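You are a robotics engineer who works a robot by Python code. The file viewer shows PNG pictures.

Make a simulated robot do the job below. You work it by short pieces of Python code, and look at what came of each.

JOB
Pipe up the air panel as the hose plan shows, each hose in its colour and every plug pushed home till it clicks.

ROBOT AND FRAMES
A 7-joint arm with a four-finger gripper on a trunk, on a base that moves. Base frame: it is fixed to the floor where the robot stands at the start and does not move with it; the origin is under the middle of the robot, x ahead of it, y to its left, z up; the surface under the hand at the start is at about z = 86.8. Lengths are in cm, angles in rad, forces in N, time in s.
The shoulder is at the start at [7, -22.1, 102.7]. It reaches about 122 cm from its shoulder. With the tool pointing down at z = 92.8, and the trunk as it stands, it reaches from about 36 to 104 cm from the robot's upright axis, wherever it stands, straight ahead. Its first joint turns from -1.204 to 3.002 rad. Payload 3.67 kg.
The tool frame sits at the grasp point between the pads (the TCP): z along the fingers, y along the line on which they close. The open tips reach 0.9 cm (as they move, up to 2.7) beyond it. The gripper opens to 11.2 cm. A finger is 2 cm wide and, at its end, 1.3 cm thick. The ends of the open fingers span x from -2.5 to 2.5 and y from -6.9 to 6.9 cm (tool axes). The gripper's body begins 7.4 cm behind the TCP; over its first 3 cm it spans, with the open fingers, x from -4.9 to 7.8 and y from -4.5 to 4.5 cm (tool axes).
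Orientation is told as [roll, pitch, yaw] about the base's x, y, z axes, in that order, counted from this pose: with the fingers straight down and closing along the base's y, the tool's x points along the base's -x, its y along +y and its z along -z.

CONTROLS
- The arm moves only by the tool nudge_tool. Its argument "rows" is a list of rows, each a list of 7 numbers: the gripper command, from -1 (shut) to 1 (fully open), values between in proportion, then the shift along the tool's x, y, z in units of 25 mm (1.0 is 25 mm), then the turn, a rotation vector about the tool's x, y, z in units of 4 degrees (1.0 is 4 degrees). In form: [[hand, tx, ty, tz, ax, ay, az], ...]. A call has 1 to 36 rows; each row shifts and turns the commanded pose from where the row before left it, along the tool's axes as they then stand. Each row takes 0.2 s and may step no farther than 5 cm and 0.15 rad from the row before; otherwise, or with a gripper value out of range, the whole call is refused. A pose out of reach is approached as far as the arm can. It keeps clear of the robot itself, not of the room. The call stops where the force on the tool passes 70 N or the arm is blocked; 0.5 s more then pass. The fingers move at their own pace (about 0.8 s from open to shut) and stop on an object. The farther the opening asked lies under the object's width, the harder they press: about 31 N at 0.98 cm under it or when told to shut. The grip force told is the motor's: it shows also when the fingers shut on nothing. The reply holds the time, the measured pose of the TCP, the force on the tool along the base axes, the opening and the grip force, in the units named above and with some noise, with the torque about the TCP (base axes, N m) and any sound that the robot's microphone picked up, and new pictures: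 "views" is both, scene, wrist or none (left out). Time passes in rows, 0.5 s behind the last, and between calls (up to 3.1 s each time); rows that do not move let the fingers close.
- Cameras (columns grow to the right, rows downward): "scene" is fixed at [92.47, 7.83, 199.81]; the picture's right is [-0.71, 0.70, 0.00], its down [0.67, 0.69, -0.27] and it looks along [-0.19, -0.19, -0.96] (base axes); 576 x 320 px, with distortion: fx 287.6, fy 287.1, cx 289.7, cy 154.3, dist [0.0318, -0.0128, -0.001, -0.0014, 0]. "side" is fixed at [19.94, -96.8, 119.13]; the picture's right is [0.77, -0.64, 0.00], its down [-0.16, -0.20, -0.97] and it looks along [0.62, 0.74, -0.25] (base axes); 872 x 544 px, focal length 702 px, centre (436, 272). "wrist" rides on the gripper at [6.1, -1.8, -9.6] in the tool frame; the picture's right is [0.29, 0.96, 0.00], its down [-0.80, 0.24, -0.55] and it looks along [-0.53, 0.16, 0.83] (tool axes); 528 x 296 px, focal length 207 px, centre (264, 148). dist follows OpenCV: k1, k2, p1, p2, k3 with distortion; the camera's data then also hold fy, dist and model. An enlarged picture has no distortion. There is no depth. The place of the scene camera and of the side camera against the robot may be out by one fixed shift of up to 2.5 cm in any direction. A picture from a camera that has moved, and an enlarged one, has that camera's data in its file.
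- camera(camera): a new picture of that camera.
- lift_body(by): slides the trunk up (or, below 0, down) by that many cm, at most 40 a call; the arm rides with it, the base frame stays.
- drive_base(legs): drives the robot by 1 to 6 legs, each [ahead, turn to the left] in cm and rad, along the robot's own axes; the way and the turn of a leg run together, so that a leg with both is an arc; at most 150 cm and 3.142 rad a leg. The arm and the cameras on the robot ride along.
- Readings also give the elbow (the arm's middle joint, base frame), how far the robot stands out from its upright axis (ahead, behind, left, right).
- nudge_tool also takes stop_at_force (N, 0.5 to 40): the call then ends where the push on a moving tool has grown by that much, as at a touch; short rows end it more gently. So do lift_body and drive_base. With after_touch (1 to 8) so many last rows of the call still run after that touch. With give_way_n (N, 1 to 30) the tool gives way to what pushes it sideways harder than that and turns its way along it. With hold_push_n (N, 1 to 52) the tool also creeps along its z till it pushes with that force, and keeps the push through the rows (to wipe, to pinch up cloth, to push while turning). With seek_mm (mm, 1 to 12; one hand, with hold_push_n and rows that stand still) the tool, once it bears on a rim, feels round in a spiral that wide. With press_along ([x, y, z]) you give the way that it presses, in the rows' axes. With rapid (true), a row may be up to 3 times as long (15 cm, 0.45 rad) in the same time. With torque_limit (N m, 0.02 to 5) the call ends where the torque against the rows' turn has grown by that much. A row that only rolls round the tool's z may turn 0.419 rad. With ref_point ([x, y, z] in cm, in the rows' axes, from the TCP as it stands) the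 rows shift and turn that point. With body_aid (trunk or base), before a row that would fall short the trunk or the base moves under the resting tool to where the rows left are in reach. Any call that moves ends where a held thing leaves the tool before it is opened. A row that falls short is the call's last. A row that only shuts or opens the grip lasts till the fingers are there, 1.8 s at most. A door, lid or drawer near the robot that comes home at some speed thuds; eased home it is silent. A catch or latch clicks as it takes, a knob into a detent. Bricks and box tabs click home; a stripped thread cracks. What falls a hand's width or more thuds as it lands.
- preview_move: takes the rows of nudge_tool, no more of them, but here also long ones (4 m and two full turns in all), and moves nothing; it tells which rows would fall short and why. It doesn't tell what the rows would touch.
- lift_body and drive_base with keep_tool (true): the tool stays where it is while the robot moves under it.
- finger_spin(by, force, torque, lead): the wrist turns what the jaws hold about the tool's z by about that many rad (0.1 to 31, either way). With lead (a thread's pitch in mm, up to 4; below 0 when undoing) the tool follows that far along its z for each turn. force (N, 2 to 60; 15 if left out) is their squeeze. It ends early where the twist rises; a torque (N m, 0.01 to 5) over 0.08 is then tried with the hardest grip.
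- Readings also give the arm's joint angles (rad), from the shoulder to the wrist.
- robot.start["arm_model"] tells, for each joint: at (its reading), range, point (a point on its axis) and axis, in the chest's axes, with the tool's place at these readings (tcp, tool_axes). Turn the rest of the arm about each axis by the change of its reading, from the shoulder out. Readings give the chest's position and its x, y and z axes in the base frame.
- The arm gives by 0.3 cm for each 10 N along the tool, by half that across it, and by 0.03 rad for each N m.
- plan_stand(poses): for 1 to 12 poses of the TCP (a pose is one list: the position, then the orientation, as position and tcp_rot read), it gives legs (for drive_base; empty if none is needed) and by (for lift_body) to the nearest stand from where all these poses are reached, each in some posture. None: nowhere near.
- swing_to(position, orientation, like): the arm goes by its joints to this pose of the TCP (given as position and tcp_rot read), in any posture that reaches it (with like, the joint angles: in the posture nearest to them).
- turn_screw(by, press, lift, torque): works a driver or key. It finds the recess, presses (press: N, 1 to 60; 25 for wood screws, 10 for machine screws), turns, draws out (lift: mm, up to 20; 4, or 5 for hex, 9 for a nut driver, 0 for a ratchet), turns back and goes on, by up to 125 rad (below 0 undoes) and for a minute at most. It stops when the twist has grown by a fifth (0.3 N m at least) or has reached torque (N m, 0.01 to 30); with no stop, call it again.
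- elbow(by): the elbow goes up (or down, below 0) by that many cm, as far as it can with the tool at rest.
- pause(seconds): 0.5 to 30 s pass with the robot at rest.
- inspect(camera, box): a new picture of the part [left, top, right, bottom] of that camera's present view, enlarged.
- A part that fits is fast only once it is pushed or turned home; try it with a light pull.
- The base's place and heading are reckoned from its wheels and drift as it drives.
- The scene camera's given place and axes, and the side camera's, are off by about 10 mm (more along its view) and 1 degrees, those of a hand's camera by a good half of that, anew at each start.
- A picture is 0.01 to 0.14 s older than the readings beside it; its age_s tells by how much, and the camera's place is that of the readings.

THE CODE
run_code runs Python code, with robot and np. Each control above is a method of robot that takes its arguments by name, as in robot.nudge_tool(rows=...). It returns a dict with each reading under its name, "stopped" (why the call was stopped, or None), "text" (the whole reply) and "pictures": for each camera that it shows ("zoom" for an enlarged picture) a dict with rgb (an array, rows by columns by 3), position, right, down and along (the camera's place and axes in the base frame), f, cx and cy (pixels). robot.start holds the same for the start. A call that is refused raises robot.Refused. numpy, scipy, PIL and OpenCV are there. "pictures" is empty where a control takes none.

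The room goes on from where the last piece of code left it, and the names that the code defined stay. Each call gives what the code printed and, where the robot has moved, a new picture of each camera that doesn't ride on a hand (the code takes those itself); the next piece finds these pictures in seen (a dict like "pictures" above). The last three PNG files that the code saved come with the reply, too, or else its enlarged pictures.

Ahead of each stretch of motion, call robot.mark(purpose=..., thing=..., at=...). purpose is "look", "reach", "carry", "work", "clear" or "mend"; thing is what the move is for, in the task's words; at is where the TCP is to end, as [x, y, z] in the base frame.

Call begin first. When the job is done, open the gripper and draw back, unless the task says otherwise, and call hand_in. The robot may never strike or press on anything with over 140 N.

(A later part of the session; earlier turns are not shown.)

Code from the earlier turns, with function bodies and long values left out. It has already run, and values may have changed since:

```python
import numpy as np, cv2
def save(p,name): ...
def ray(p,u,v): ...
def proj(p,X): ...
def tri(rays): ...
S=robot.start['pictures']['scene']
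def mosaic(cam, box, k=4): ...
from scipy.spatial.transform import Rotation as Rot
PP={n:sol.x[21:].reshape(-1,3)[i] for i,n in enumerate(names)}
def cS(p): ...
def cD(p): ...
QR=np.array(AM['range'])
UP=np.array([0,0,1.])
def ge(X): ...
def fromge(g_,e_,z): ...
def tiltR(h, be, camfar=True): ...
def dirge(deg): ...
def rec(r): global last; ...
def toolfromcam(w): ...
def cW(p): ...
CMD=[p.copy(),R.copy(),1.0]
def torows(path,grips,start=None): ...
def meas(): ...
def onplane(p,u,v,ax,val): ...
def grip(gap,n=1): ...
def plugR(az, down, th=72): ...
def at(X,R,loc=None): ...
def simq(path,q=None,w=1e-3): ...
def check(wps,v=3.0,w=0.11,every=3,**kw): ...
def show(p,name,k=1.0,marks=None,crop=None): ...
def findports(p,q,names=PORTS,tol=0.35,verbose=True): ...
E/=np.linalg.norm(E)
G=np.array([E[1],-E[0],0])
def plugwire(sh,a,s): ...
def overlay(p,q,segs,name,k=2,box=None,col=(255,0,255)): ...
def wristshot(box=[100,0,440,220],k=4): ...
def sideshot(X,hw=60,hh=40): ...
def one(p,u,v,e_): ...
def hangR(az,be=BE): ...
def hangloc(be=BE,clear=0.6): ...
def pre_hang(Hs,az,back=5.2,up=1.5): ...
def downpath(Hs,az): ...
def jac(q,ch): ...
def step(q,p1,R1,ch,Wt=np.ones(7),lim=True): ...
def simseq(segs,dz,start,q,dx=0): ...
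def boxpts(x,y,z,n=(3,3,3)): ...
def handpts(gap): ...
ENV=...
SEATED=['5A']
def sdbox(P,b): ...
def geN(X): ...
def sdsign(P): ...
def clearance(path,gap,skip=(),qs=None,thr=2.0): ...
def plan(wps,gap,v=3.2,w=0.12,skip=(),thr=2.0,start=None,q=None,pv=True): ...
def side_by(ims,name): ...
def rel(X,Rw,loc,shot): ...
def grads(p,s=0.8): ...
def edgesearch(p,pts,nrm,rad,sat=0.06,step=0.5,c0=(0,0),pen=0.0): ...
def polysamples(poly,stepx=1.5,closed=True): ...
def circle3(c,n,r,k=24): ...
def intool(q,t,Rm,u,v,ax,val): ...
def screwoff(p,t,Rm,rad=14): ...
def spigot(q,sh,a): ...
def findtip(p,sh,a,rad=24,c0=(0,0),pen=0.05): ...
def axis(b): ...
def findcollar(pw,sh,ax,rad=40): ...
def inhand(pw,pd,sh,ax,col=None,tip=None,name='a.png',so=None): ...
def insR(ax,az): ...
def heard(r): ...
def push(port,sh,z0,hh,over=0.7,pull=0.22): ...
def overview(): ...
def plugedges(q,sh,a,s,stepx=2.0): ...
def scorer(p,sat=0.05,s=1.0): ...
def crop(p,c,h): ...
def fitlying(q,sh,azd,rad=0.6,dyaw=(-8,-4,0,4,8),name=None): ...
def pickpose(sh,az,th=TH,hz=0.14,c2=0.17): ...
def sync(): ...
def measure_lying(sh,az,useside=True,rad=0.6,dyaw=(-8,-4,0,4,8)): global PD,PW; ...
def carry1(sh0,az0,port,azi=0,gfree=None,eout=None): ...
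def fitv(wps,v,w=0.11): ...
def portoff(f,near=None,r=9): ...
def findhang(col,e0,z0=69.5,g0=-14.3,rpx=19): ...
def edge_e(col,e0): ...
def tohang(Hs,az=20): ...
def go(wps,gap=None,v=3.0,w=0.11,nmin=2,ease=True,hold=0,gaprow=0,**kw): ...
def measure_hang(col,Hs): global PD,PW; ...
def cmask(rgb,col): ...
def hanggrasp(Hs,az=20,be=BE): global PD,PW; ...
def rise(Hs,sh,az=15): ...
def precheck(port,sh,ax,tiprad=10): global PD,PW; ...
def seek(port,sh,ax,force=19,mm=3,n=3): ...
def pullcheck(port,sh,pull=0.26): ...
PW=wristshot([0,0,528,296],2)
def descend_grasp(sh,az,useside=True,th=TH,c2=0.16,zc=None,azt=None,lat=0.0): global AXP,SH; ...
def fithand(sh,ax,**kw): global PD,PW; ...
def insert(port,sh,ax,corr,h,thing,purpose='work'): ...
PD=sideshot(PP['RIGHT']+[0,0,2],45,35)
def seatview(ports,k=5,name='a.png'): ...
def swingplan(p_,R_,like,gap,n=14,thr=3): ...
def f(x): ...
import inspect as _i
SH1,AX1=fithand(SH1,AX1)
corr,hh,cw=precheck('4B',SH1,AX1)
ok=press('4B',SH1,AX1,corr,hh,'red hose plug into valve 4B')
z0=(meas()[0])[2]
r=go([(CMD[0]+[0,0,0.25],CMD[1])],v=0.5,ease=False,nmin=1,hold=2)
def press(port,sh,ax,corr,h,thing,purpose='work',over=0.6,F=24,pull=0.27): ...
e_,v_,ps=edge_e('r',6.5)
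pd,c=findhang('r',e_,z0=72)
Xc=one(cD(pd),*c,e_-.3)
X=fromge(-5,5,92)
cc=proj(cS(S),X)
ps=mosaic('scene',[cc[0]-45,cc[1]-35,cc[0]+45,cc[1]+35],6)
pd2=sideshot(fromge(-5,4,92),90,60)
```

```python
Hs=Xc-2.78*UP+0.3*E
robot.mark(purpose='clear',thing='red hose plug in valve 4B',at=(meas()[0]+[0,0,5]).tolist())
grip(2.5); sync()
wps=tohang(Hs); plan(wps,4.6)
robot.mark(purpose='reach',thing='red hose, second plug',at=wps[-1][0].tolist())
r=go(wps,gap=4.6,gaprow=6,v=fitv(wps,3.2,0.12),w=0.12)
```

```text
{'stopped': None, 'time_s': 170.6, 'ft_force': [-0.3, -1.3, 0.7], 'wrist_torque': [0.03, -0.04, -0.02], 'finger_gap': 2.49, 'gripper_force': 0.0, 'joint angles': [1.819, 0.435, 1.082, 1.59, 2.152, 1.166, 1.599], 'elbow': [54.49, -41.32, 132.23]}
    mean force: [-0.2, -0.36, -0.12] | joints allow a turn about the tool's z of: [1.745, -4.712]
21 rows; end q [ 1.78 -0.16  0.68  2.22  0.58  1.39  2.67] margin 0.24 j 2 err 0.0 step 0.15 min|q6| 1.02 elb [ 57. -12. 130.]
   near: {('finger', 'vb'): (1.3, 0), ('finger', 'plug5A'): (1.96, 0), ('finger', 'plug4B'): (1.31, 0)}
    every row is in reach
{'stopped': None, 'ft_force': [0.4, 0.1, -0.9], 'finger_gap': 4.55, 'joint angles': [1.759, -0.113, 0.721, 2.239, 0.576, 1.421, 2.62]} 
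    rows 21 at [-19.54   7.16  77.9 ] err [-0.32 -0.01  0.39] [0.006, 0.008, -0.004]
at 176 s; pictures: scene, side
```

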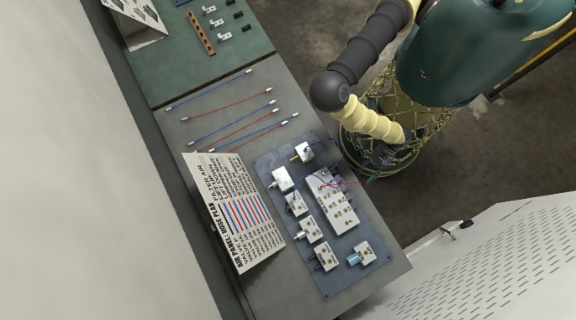

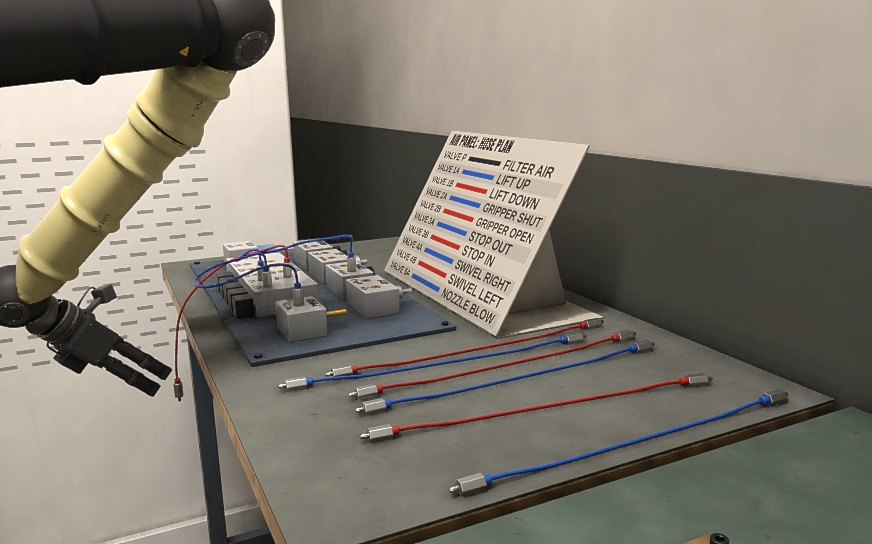

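```python
Hs,ha=measure_hang('r',Hs); print(ge(Hs)); seatview(['4B','4A','5A'],name='c.png')
```

```text
screw [ 6.5 -9.5] 0.76
collar [-14.2    9.9   73.92] [0.06 0.06] len 3.56 lean [-0.73  0.05] 1.0
[-14.23   9.91  71.17]
at 176 s; pictures: a.png, b.png, c.png
```

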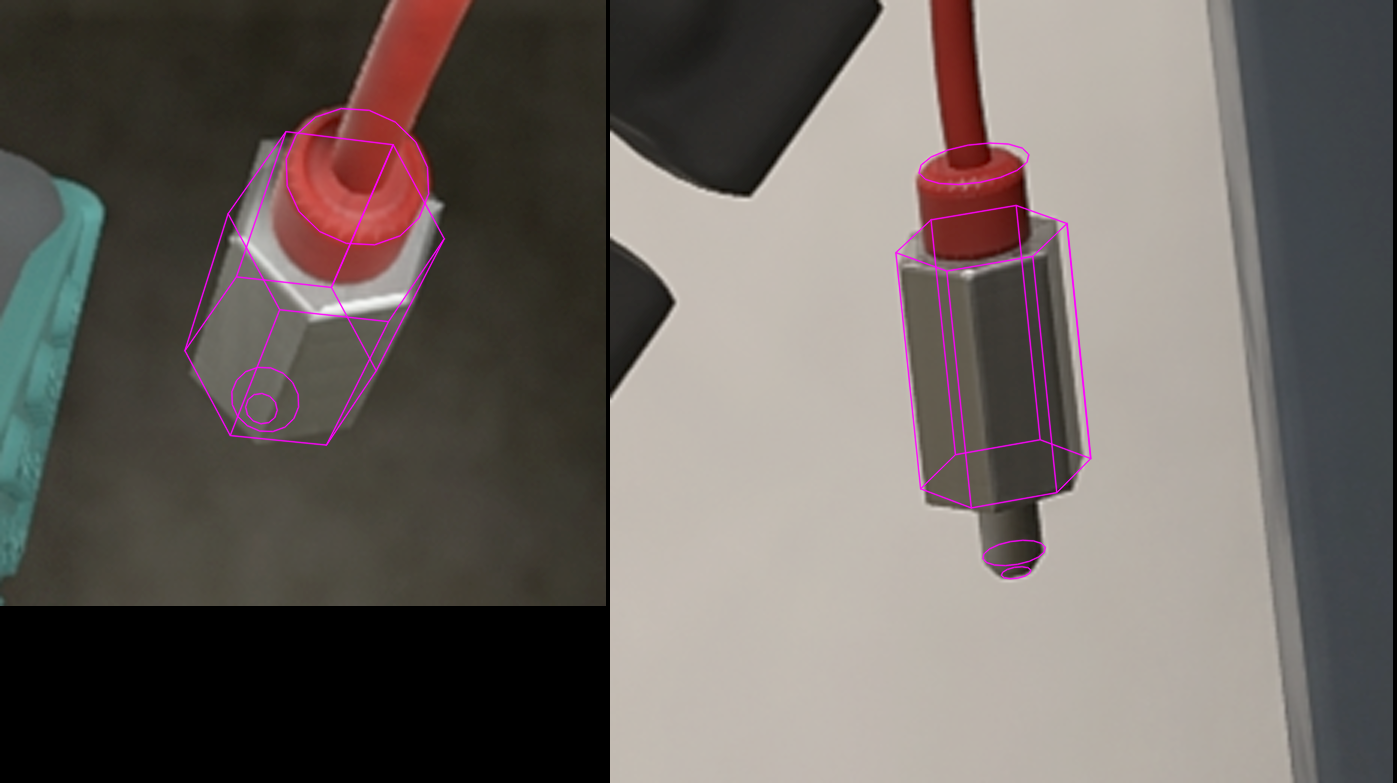

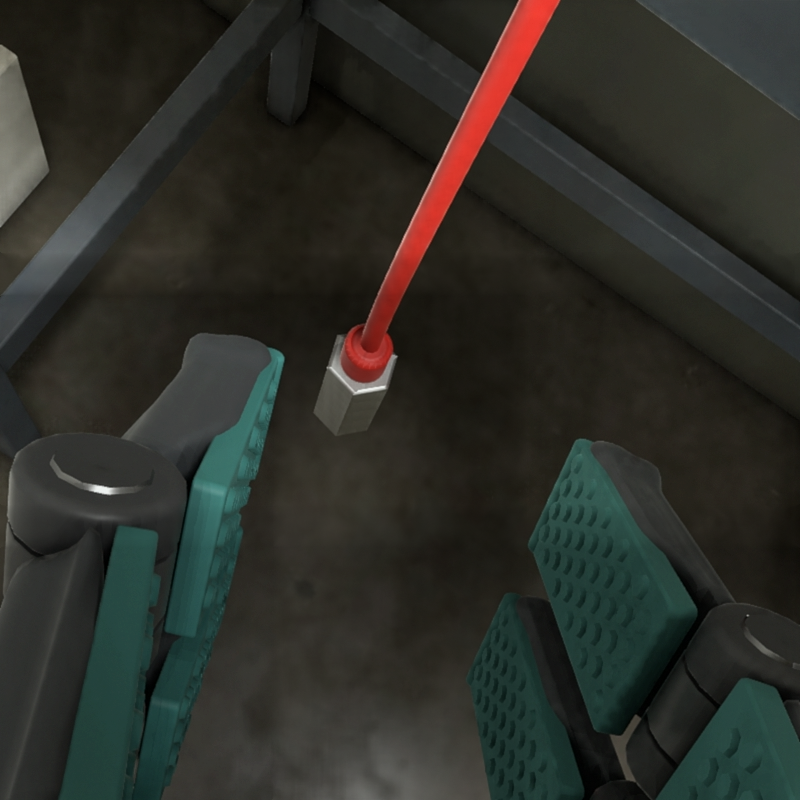

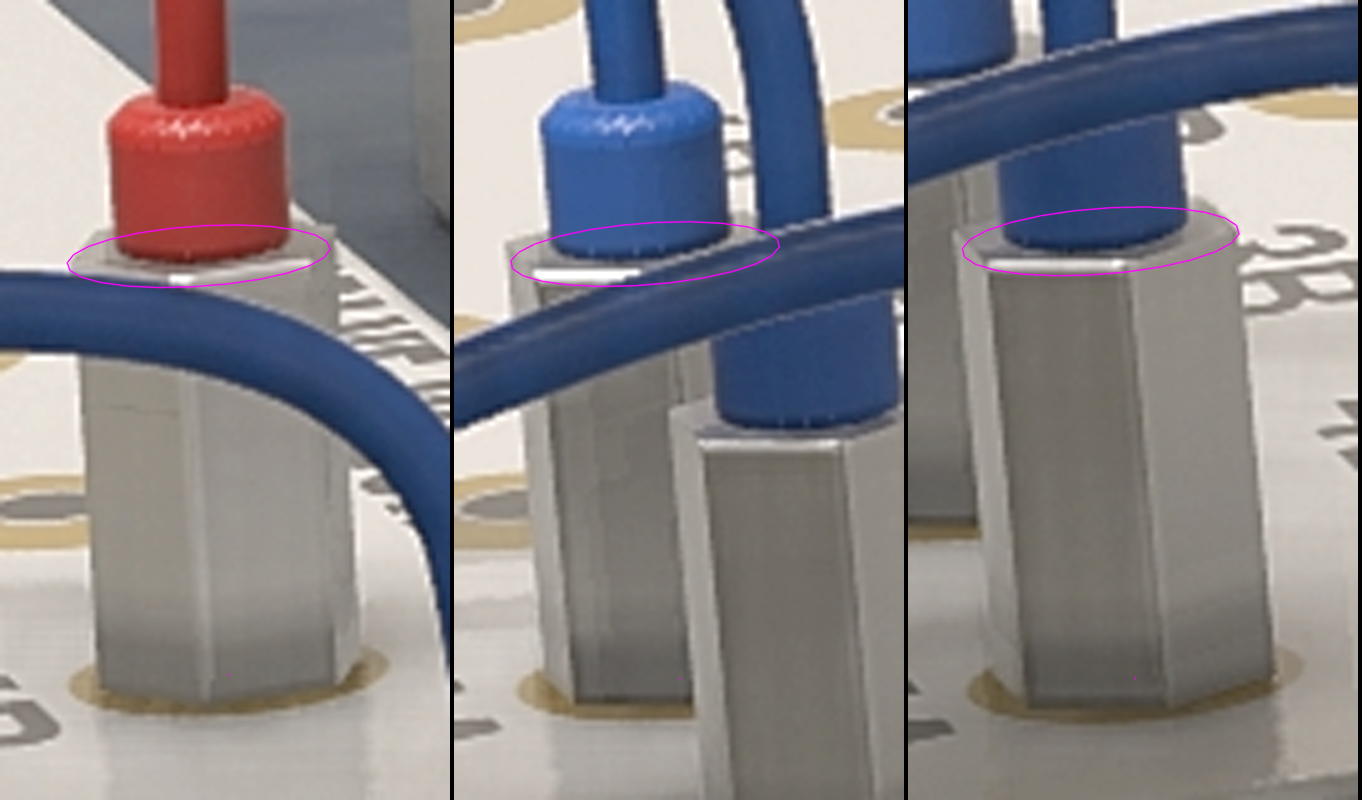

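```python
print(ENV.keys() if isinstance(ENV,dict) else ENV); print(QR); print(G,E,ge(np.zeros(3)))
AXH=np.array([np.sin(np.radians(21)),0,np.cos(np.radians(21))]); SHH=np.array([-1.45,0,3.95])
for az in (140,160,180):
    R=insR(AXH,az); pre=at(Hs+4*dirge(az)+0.8*UP,R,SHH)
    mid=at(Hs-8*G+2*UP,tiltR(dirge((az+20)/2),0)if False else Rot.from_rotvec(0.5*Rot.from_matrix(R@CMD[1].T).as_rotvec()).as_matrix()@CMD[1],SHH)
    print(az); plan([mid,pre,at(Hs,R,SHH)],4.6,w=0.14)
```

```text
dict_keys(['table', 'plate', 'vb', 'sol', 'nozzle', 'filter', 'act', 'wall', 'bench2'])
[[-1.15  2.97]
 [-0.4   2.57]
 [-2.57  2.57]
 [ 0.03  2.51]
 [-2.86  2.86]
 [-2.01  2.01]
 [-3.    3.  ]]
[ 0.97 -0.24  0.  ] [0.24 0.97 0.  ] [-65.24 -15.57   0.  ]
140
20 rows; end q [ 1.95 -0.34  0.65  1.85  1.64  0.85 -0.2 ] margin 0.02 j 2 err 0.0 step 0.24 min|q6| 0.68 elb [ 53.  -3. 137.]
   near: {('body', 'table'): (1.57, 19), ('box', 'table'): (1.85, 19)}
    every row is in reach
160
22 rows; end q [ 1.97 -0.34  0.63  1.94  1.42  0.79 -0.32] margin 0.02 j 2 err 0.0 step 0.21 min|q6| 0.71 elb [ 53.  -3. 138.]
   near: {}
    every row is in reach
180
24 rows; end q [ 2.01 -0.36  0.58  2.02  1.17  0.69 -0.41] margin 0.02 j 2 err 0.0 step 0.19 min|q6| 0.69 elb [ 52.  -2. 140.]
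   near: {}
    every row is in reach
at 176 s; pictures: scene, side
```

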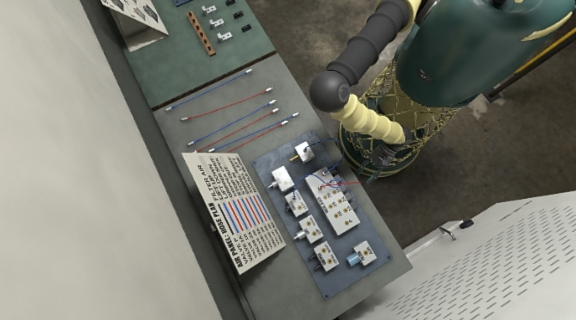

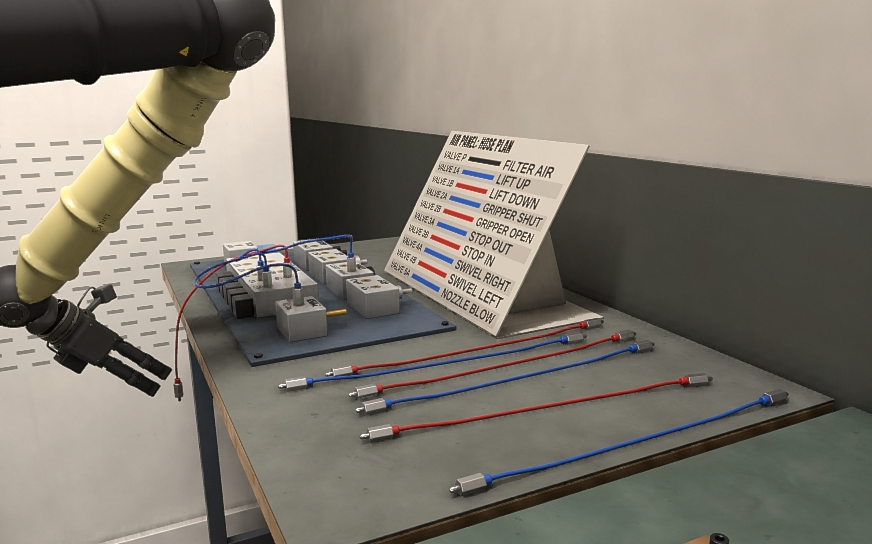

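```python
AXS=axis(np.radians(-19)); SHS=np.array([-1.55,0.0,4.08])
def pre_steep(Hs,az=180): return at(Hs+3.6*dirge(az)+0.4*UP,insR(AXS,az),SHS)
def measure_steep(col,Hs):
    global PW,PD
    PW=wristshot([160,90,360,270]); t,Rm=toolfromcam(PW); PD=sideshot(Hs+[0,0,7]-4*G,80,85); so,s1=screwoff(PD,t,Rm); print('screw',so,round(s1,2))
    if s1<0.55: so=np.array([3,-6.])
    qd=dict(cD(PD)); qd['cx']+=so[0]; qd['cy']+=so[1]; qw=cW(PW); cs=[]
    for p_,q in((PW,qw),(PD,qd)):
        X=Hs+2.75*UP; s_=q['f']/((X-q['position'])@q['along']); u=proj(q,X)
        m=cmask(p_['rgb'],col).astype(np.uint8); m=cv2.morphologyEx(m,cv2.MORPH_CLOSE,np.ones((5,5),np.uint8))
        k=int(0.68*s_)|1; m=cv2.morphologyEx(m,cv2.MORPH_OPEN,cv2.getStructuringElement(cv2.MORPH_ELLIPSE,(k,k))); n,lab,st,ce=cv2.connectedComponentsWithStats(m)
        i=1+np.argmin(np.linalg.norm(ce[1:]-u,axis=1)); cs.append(ce[i]+.5)
    Xc,er=tri([ray(qw,*cs[0]),ray(qd,*cs[1])]); tp,sc=findtip(PD,Xc-2.75*UP,-UP,rad=16,c0=so)
    o,d=ray(qd,*tp); n=np.array([d[0],d[1],0]); Xt=o+d*((Xc-o)@n)/(d@n); a=(Xt-Xc)/np.linalg.norm(Xt-Xc)
    sh=Xt-0.75*a; print('collar',ge(Xc),np.round(er,2),'len',round(np.linalg.norm(Xt-Xc),2),'lean',np.degrees([a@G,a@E]),round(sc,2))
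    side_by([overlay(PW,qw,plugwire(sh,a,G),None,3),overlay(PD,qd,plugwire(sh,a,G),None,3)],'a.png'); side_by([PW['rgb'],PD['rgb']],'b.png')
    return sh,a
R=insR(AXS,180); Rmid=Rot.from_rotvec(0.5*Rot.from_matrix(R@CMD[1].T).as_rotvec()).as_matrix()@CMD[1]
wps=[at(Hs-6.5*G+1.5*UP,Rmid,SHS),pre_steep(Hs)]
plan(wps,4.6,w=0.14)
robot.mark(purpose='reach',thing='red hose, second plug',at=wps[-1][0].tolist())
r=go(wps,gap=4.2,w=0.14)
Hs,ha=measure_steep('r',Hs); print(ge(Hs))
```

```text
23 rows; end q [ 2.03 -0.37  0.62  2.06  1.19  0.69 -0.38] margin 0.03 j 2 err 0.0 step 0.2 min|q6| 0.64 elb [ 51.  -1. 140.]
   near: {}
    every row is in reach
{'stopped': None, 'ft_force': [-0.3, 0.2, -0.3], 'finger_gap': 4.13, 'joint angles': [1.892, -0.202, 0.728, 2.061, 1.159, 0.897, -0.501]} 
    rows 23 at [-20.81   9.87  75.43] err [-0.19  0.02  0.5 ] [0.008, 0.004, -0.003]
screw [ 6.  -4.5] 0.8
collar [-14.21   9.92  74.08] [0.05 0.05] len 3.56 lean [-0.11  0.01] 1.0
[-14.21   9.92  71.26]
at 181 s; pictures: scene, side, a.png, b.png
```

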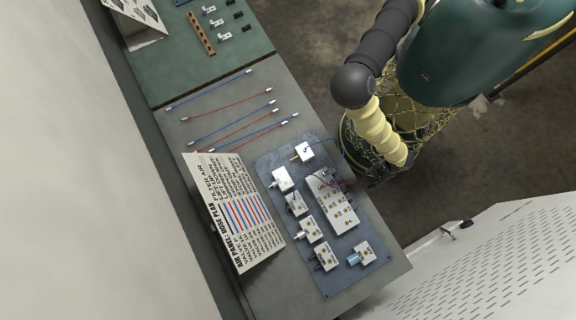

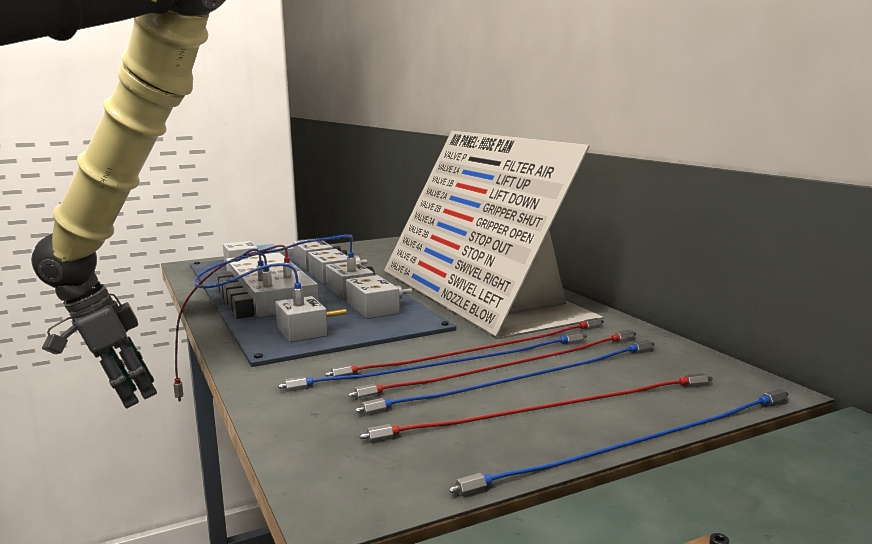

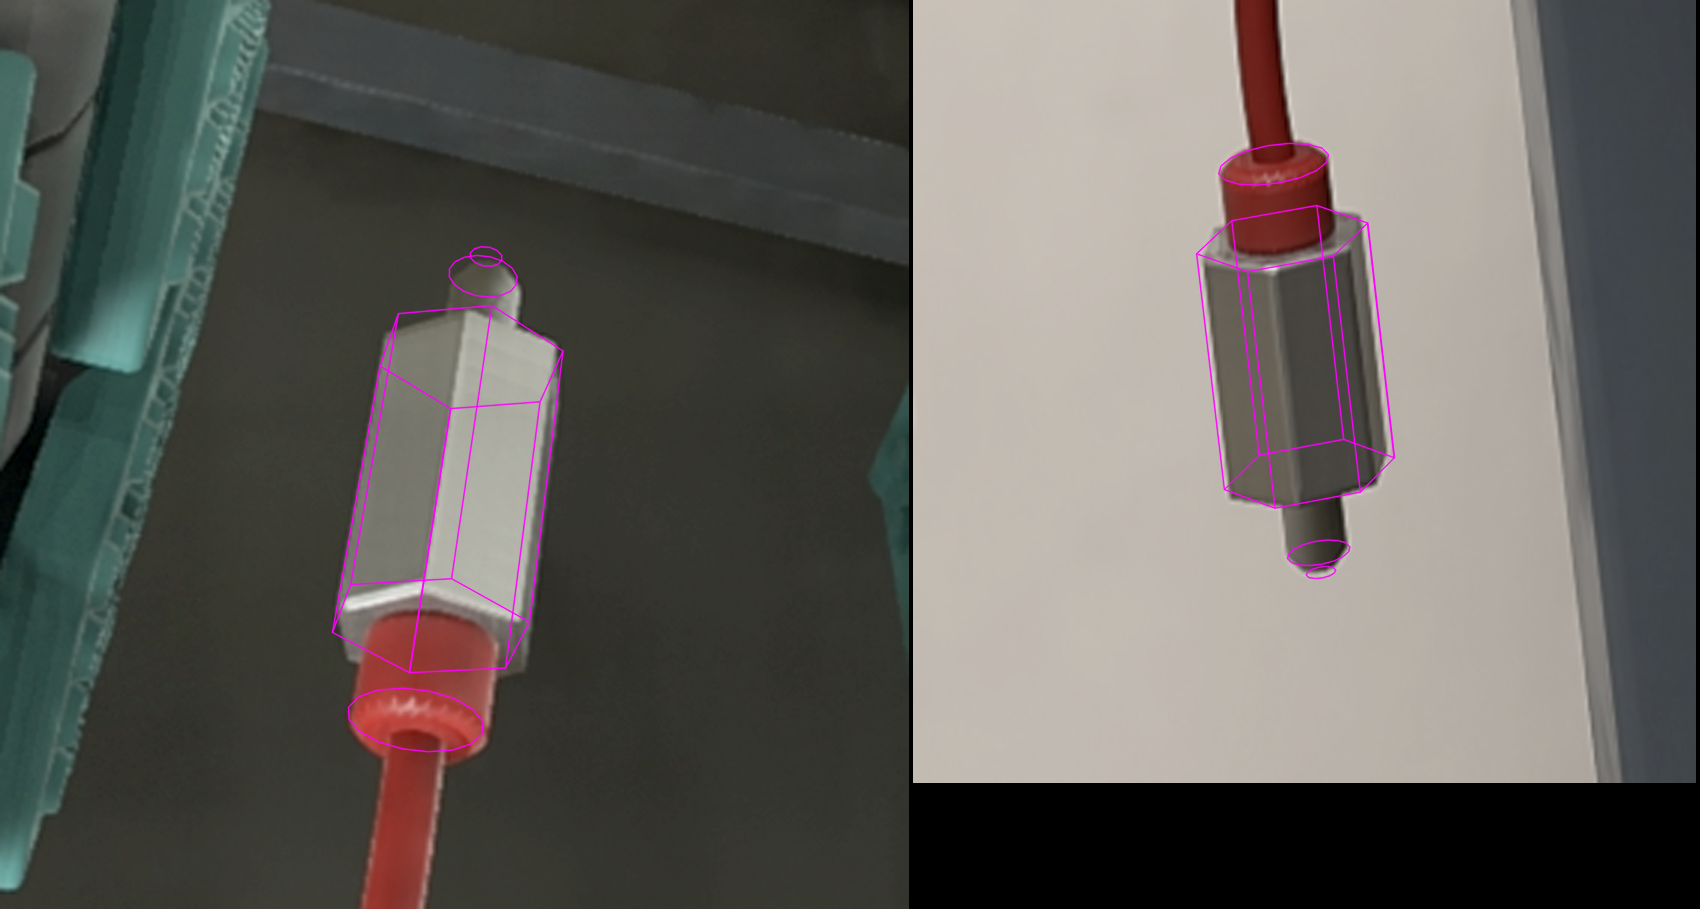

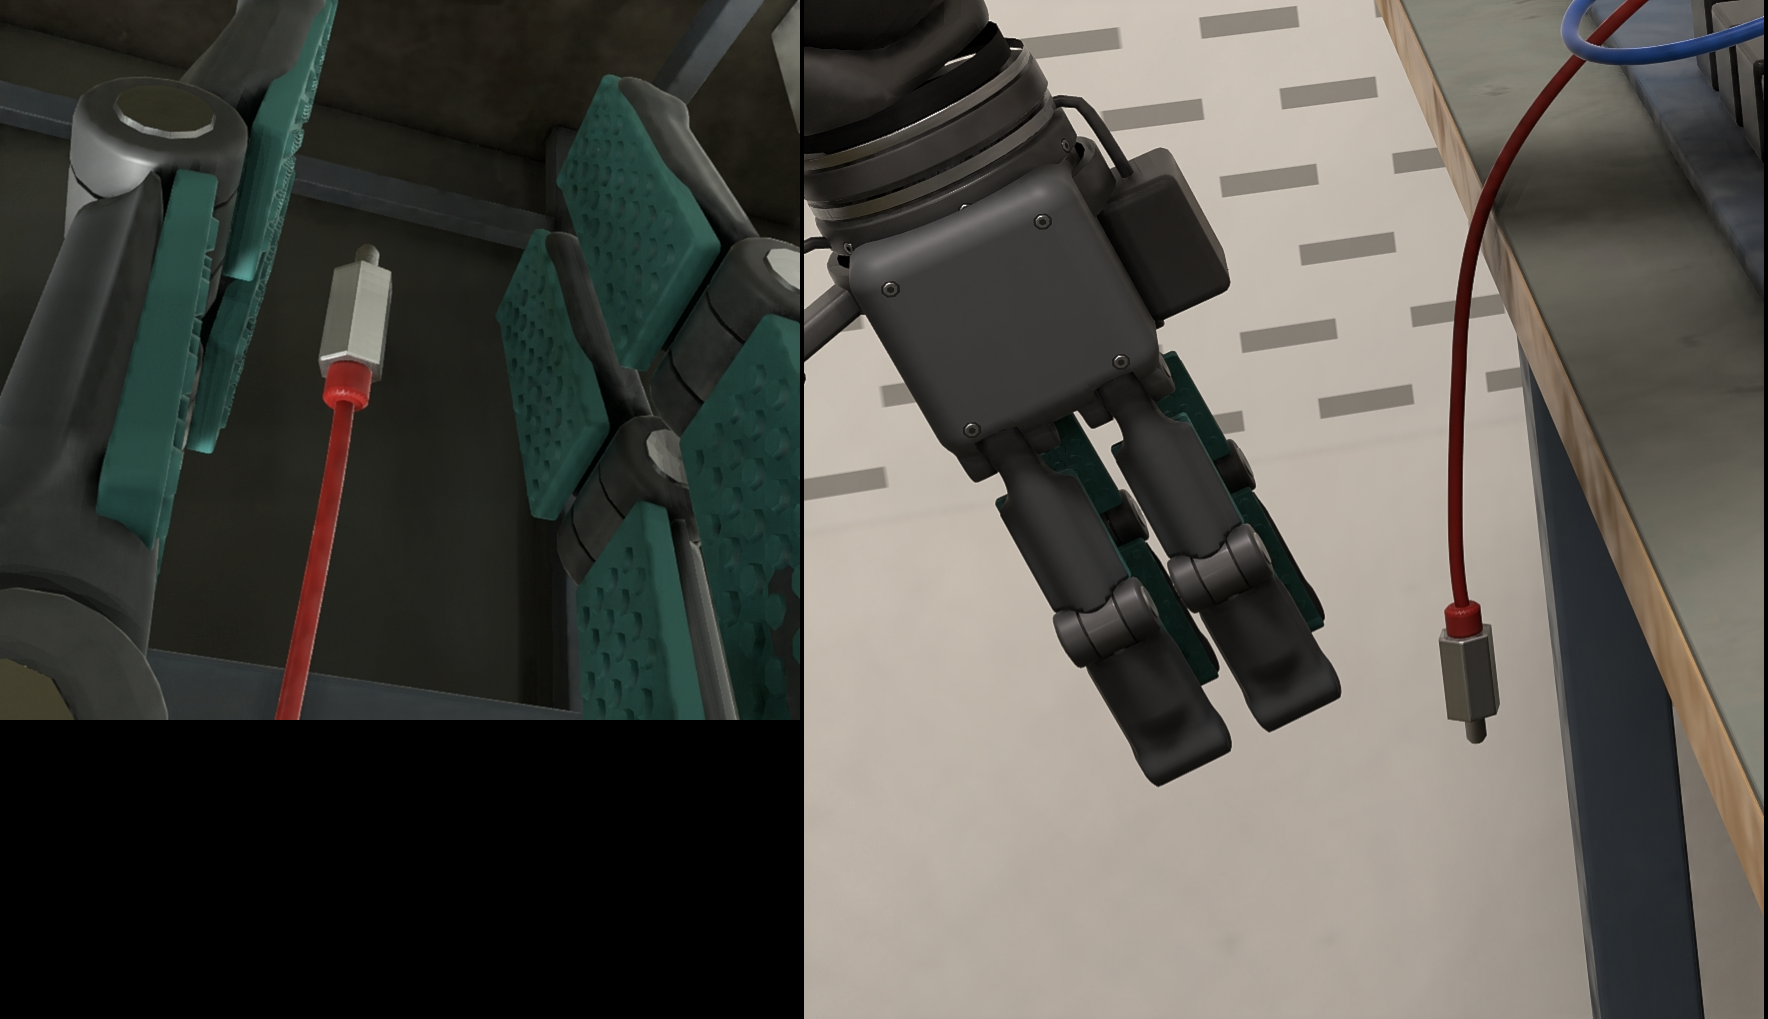

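```python
def steepgrasp(Hs,az=180):
    t,Rm=toolfromcam(PW); CMD[0],CMD[1]=t.copy(),Rm.copy()
    r=go([at(Hs,insR(AXS,az),SHS)],gap=3.0,v=1.3)
    r=grip(0)
    return fithand(SHS,AXS)
sh2,ax2=steepgrasp(Hs)
```

```text
{'stopped': None, 'ft_force': [0.1, 0.3, -0.4], 'finger_gap': 2.95, 'joint angles': [1.887, -0.175, 0.7, 2.009, 1.173, 0.866, -0.574]} 
    rows 5 at [-16.9    9.97  74.51] err [ 0.11  0.02 -0.11] [0.003, -0.001, -0.005]
{'stopped': None, 'time_s': 182.9, 'ft_force': [0.0, -0.3, -0.5], 'wrist_torque': [0.02, -0.01, 0.0], 'finger_gap': 1.32, 'gripper_force': 30.3, 'joint angles': [1.89, -0.176, 0.702, 2.007, 1.189, 0.864, -0.59], 'elbow': [55.82, -10.9, 135.21]}
    mean force: [0.04, 0.06, 0.21] | joints allow a turn about the tool's z of: [5.236, -2.618]
in hand [-1.38  0.02  4.1 ] angle -21.9 screw [-0.5 -6. ] [0.79 0.99 0.63] cost 1.33
at 183 s; pictures: scene, side, c.png
```

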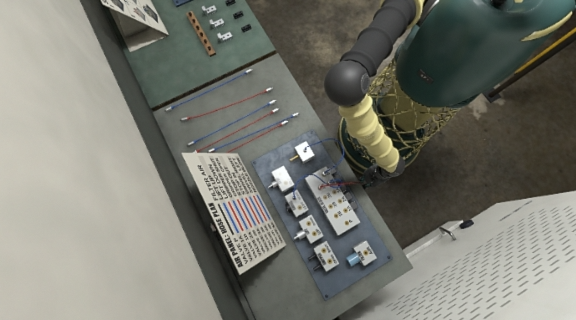

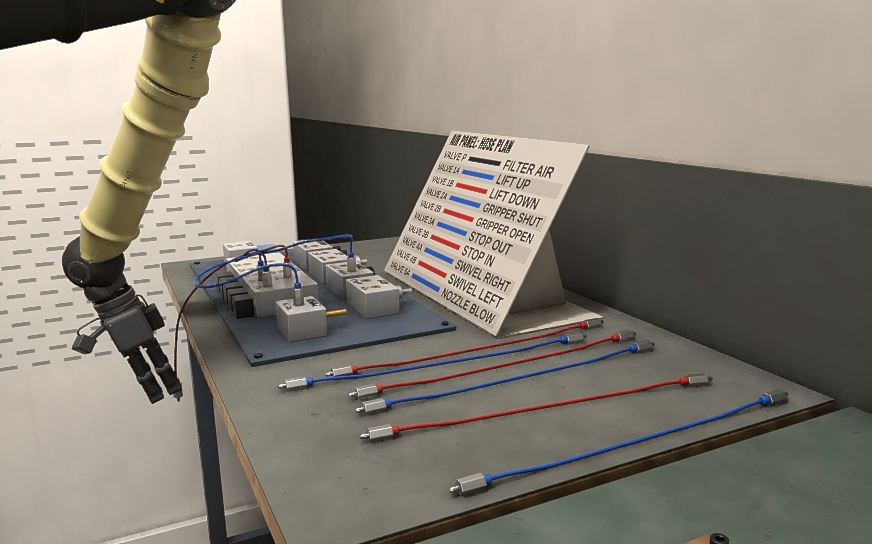

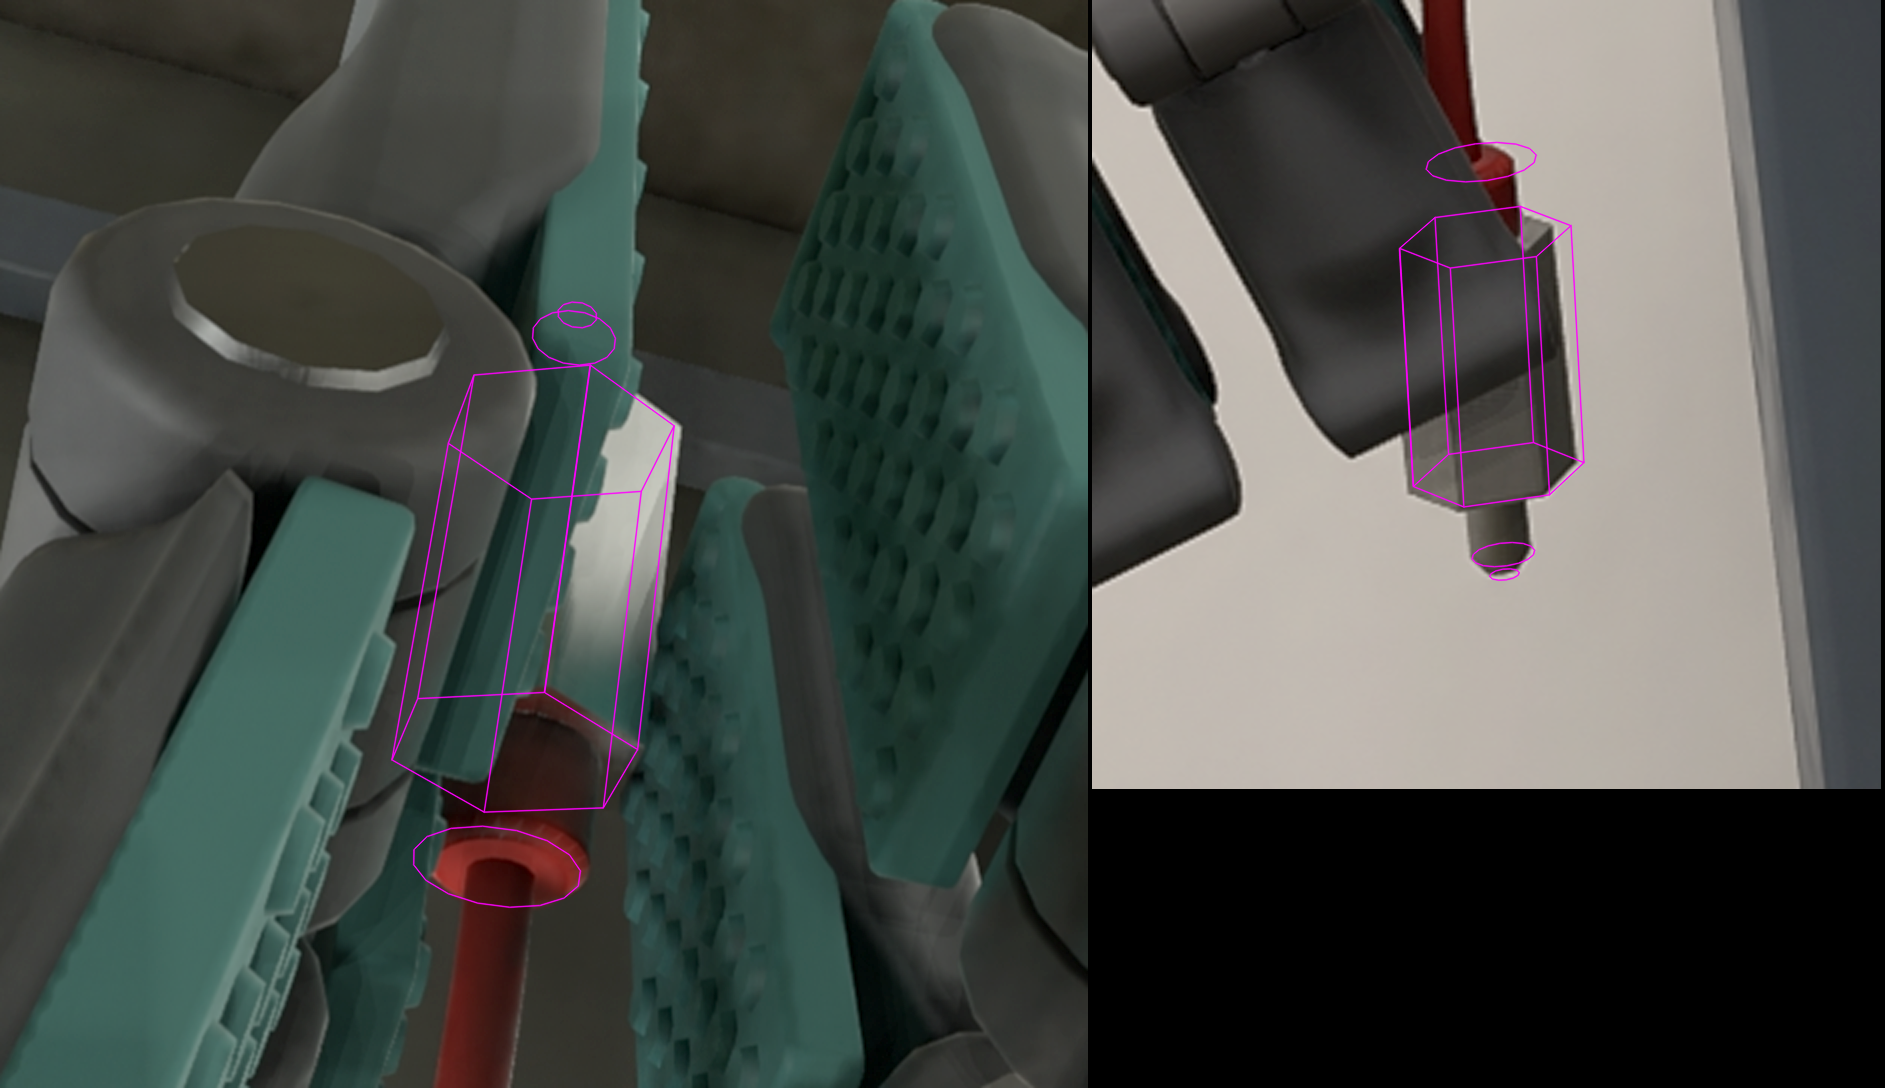

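```python
tip=sh2+.75*ax2; ax2=axis(np.radians(-19.3)); sh2=tip-.75*ax2; print(sh2)
def Q(g,e,z,az): return at(fromge(g,e,z),insR(ax2,az),sh2)
wps=[Q(-16.3,10.3,80,178),Q(-16.5,11.5,92,168),Q(-12.5,15,101,145),Q(-4,19.5,104,110),Q(7,18.5,104,68),Q(13.8,11.5,102,28),Q(14.6,6.8,98,2)]
v=fitv(wps,3.0,0.125); plan(wps,1.35,v=v,w=0.125)
```

```text
[-1.35  0.02  4.09]
33 rows; end q [2.01 0.08 0.67 1.13 2.68 1.35 0.75] margin 0.18 j 5 err 0.0 step 0.1 min|q6| 0.87 elb [ 55. -24. 141.]
   near: {}
    every row is in reach
at 183 s; pictures: scene, side
```

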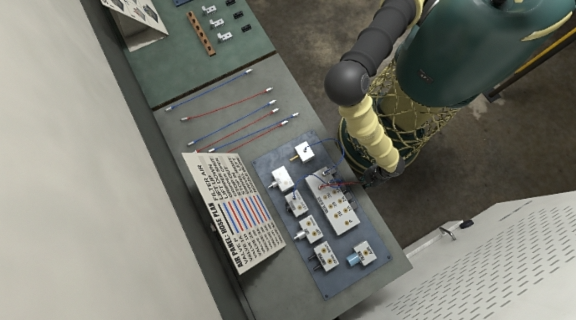

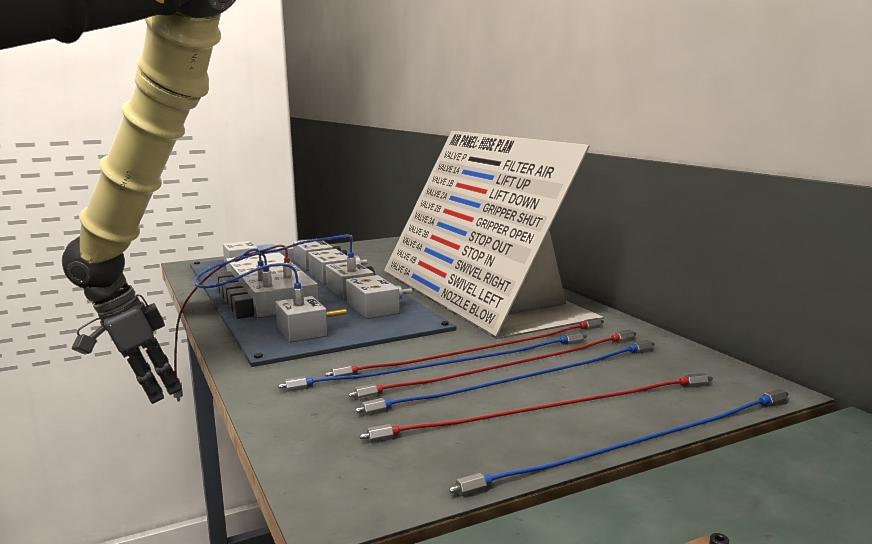

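```python
robot.mark(purpose='carry',thing='red hose, second plug to SWIVEL LEFT',at=at(PP['LEFT']+[0,0,2],insR(ax2,0),sh2)[0].tolist())
r=go(wps[:4],v=3.0,w=0.125)
overview()
```

```text
{'stopped': None, 'ft_force': [0.2, -0.3, -0.3], 'finger_gap': 1.32, 'joint angles': [2.162, -0.159, 0.981, 1.466, 2.185, 1.391, -0.391]} 
    rows 18 at [ -4.93  22.02 107.36] err [ 0.    0.06 -0.06] [-0.005, 0.004, 0.002]
at 187 s; pictures: scene, side, a.png, b.png
```

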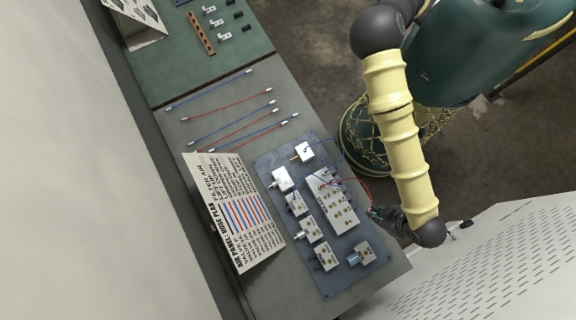

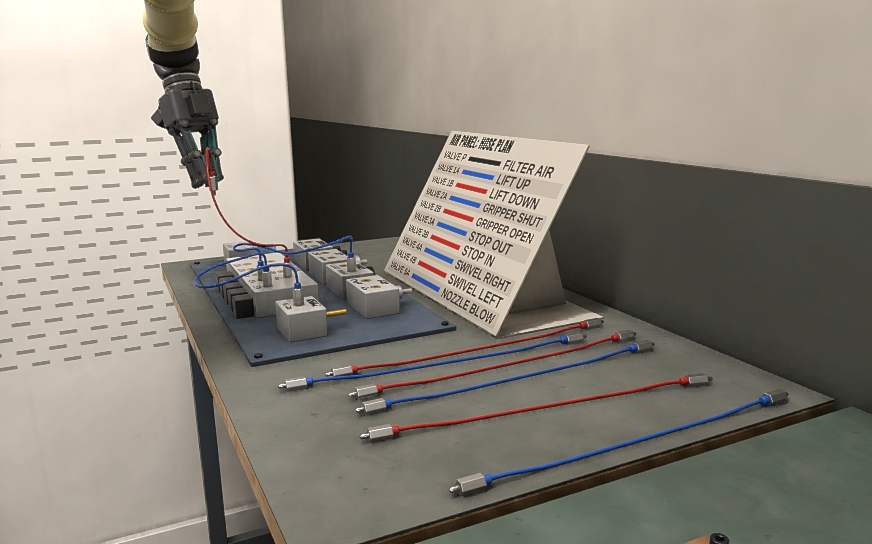

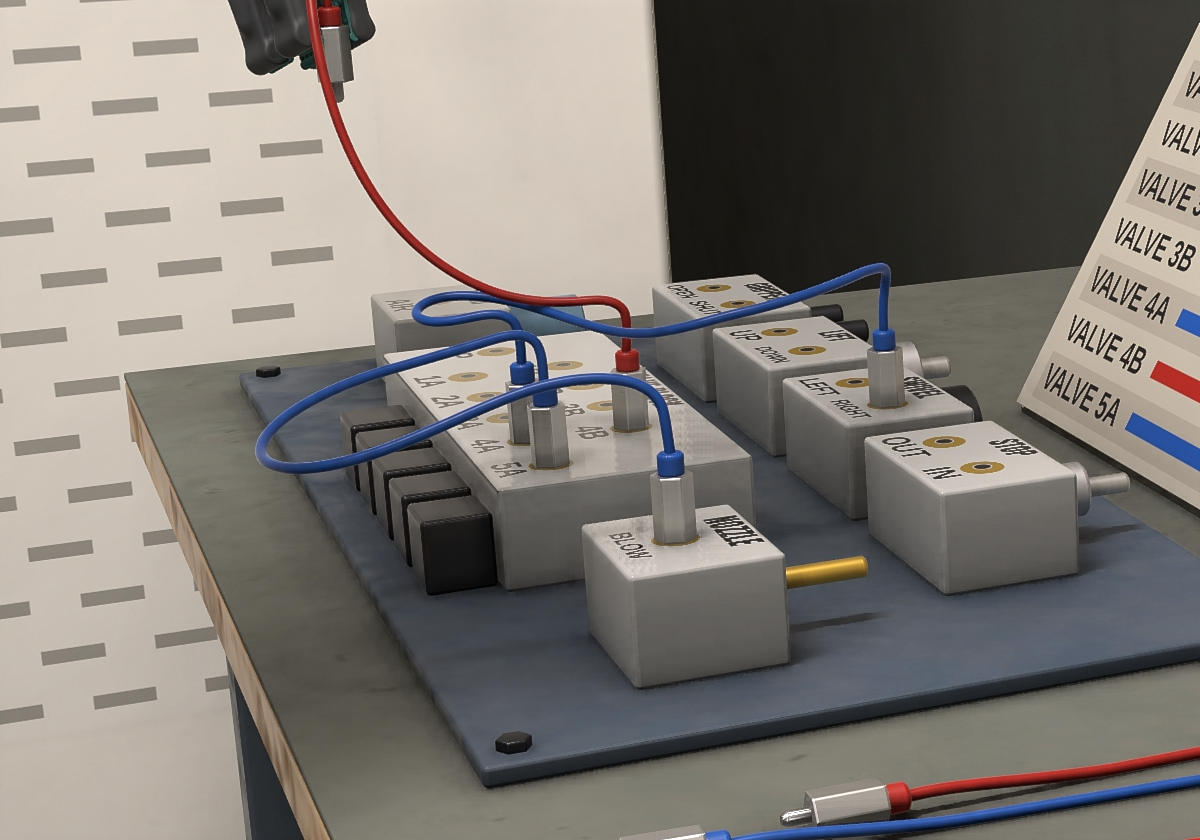

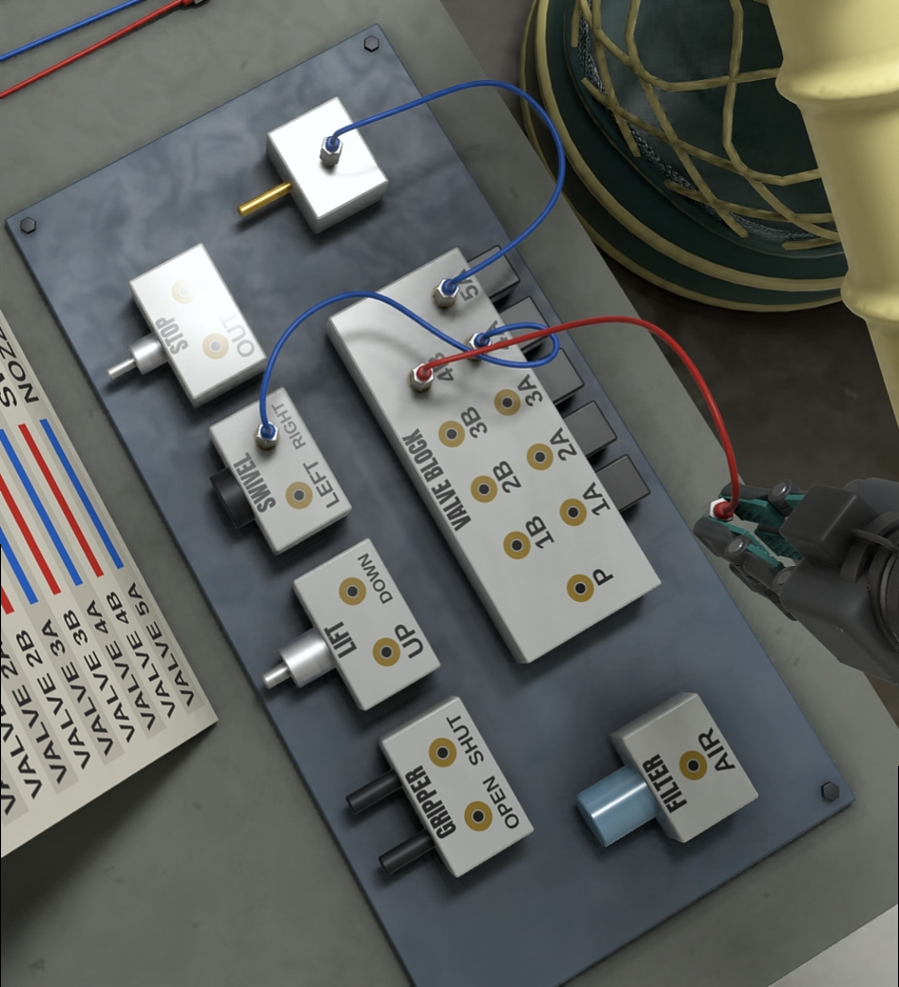

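```python
wps=[Q(7,17,106,65),Q(17,6,107,10),Q(19,-6,106,-32)]
plan(wps,1.35,v=3.0,w=0.125)
r=go(wps,v=3.0,w=0.125,stop_at_force=None) if False else go(wps,v=3.0,w=0.125)
def overview2():
    a_=mosaic('side',[150,110,450,360],4); save(a_,'a.png')
    b_=mosaic('scene',[250,125,400,290],6); save(b_,'b.png'); return a_,b_
overview2()
```

```text
22 rows; end q [2.18 0.31 0.56 1.29 2.78 1.25 1.13] margin 0.08 j 5 err 0.0 step 0.09 min|q6| 1.25 elb [ 50. -36. 148.]
   near: {}
    every row is in reach
{'stopped': None, 'ft_force': [0.8, 1.0, 0.2], 'finger_gap': 1.32, 'joint angles': [2.066, 0.429, 0.838, 1.285, 2.508, 1.34, 1.3]} 
    rows 22 at [ 21.31  -7.27 109.58] err [0.09 0.08 0.16] [-0.004, 0.001, 0.002]
at 192 s; pictures: scene, side, a.png, b.png
```

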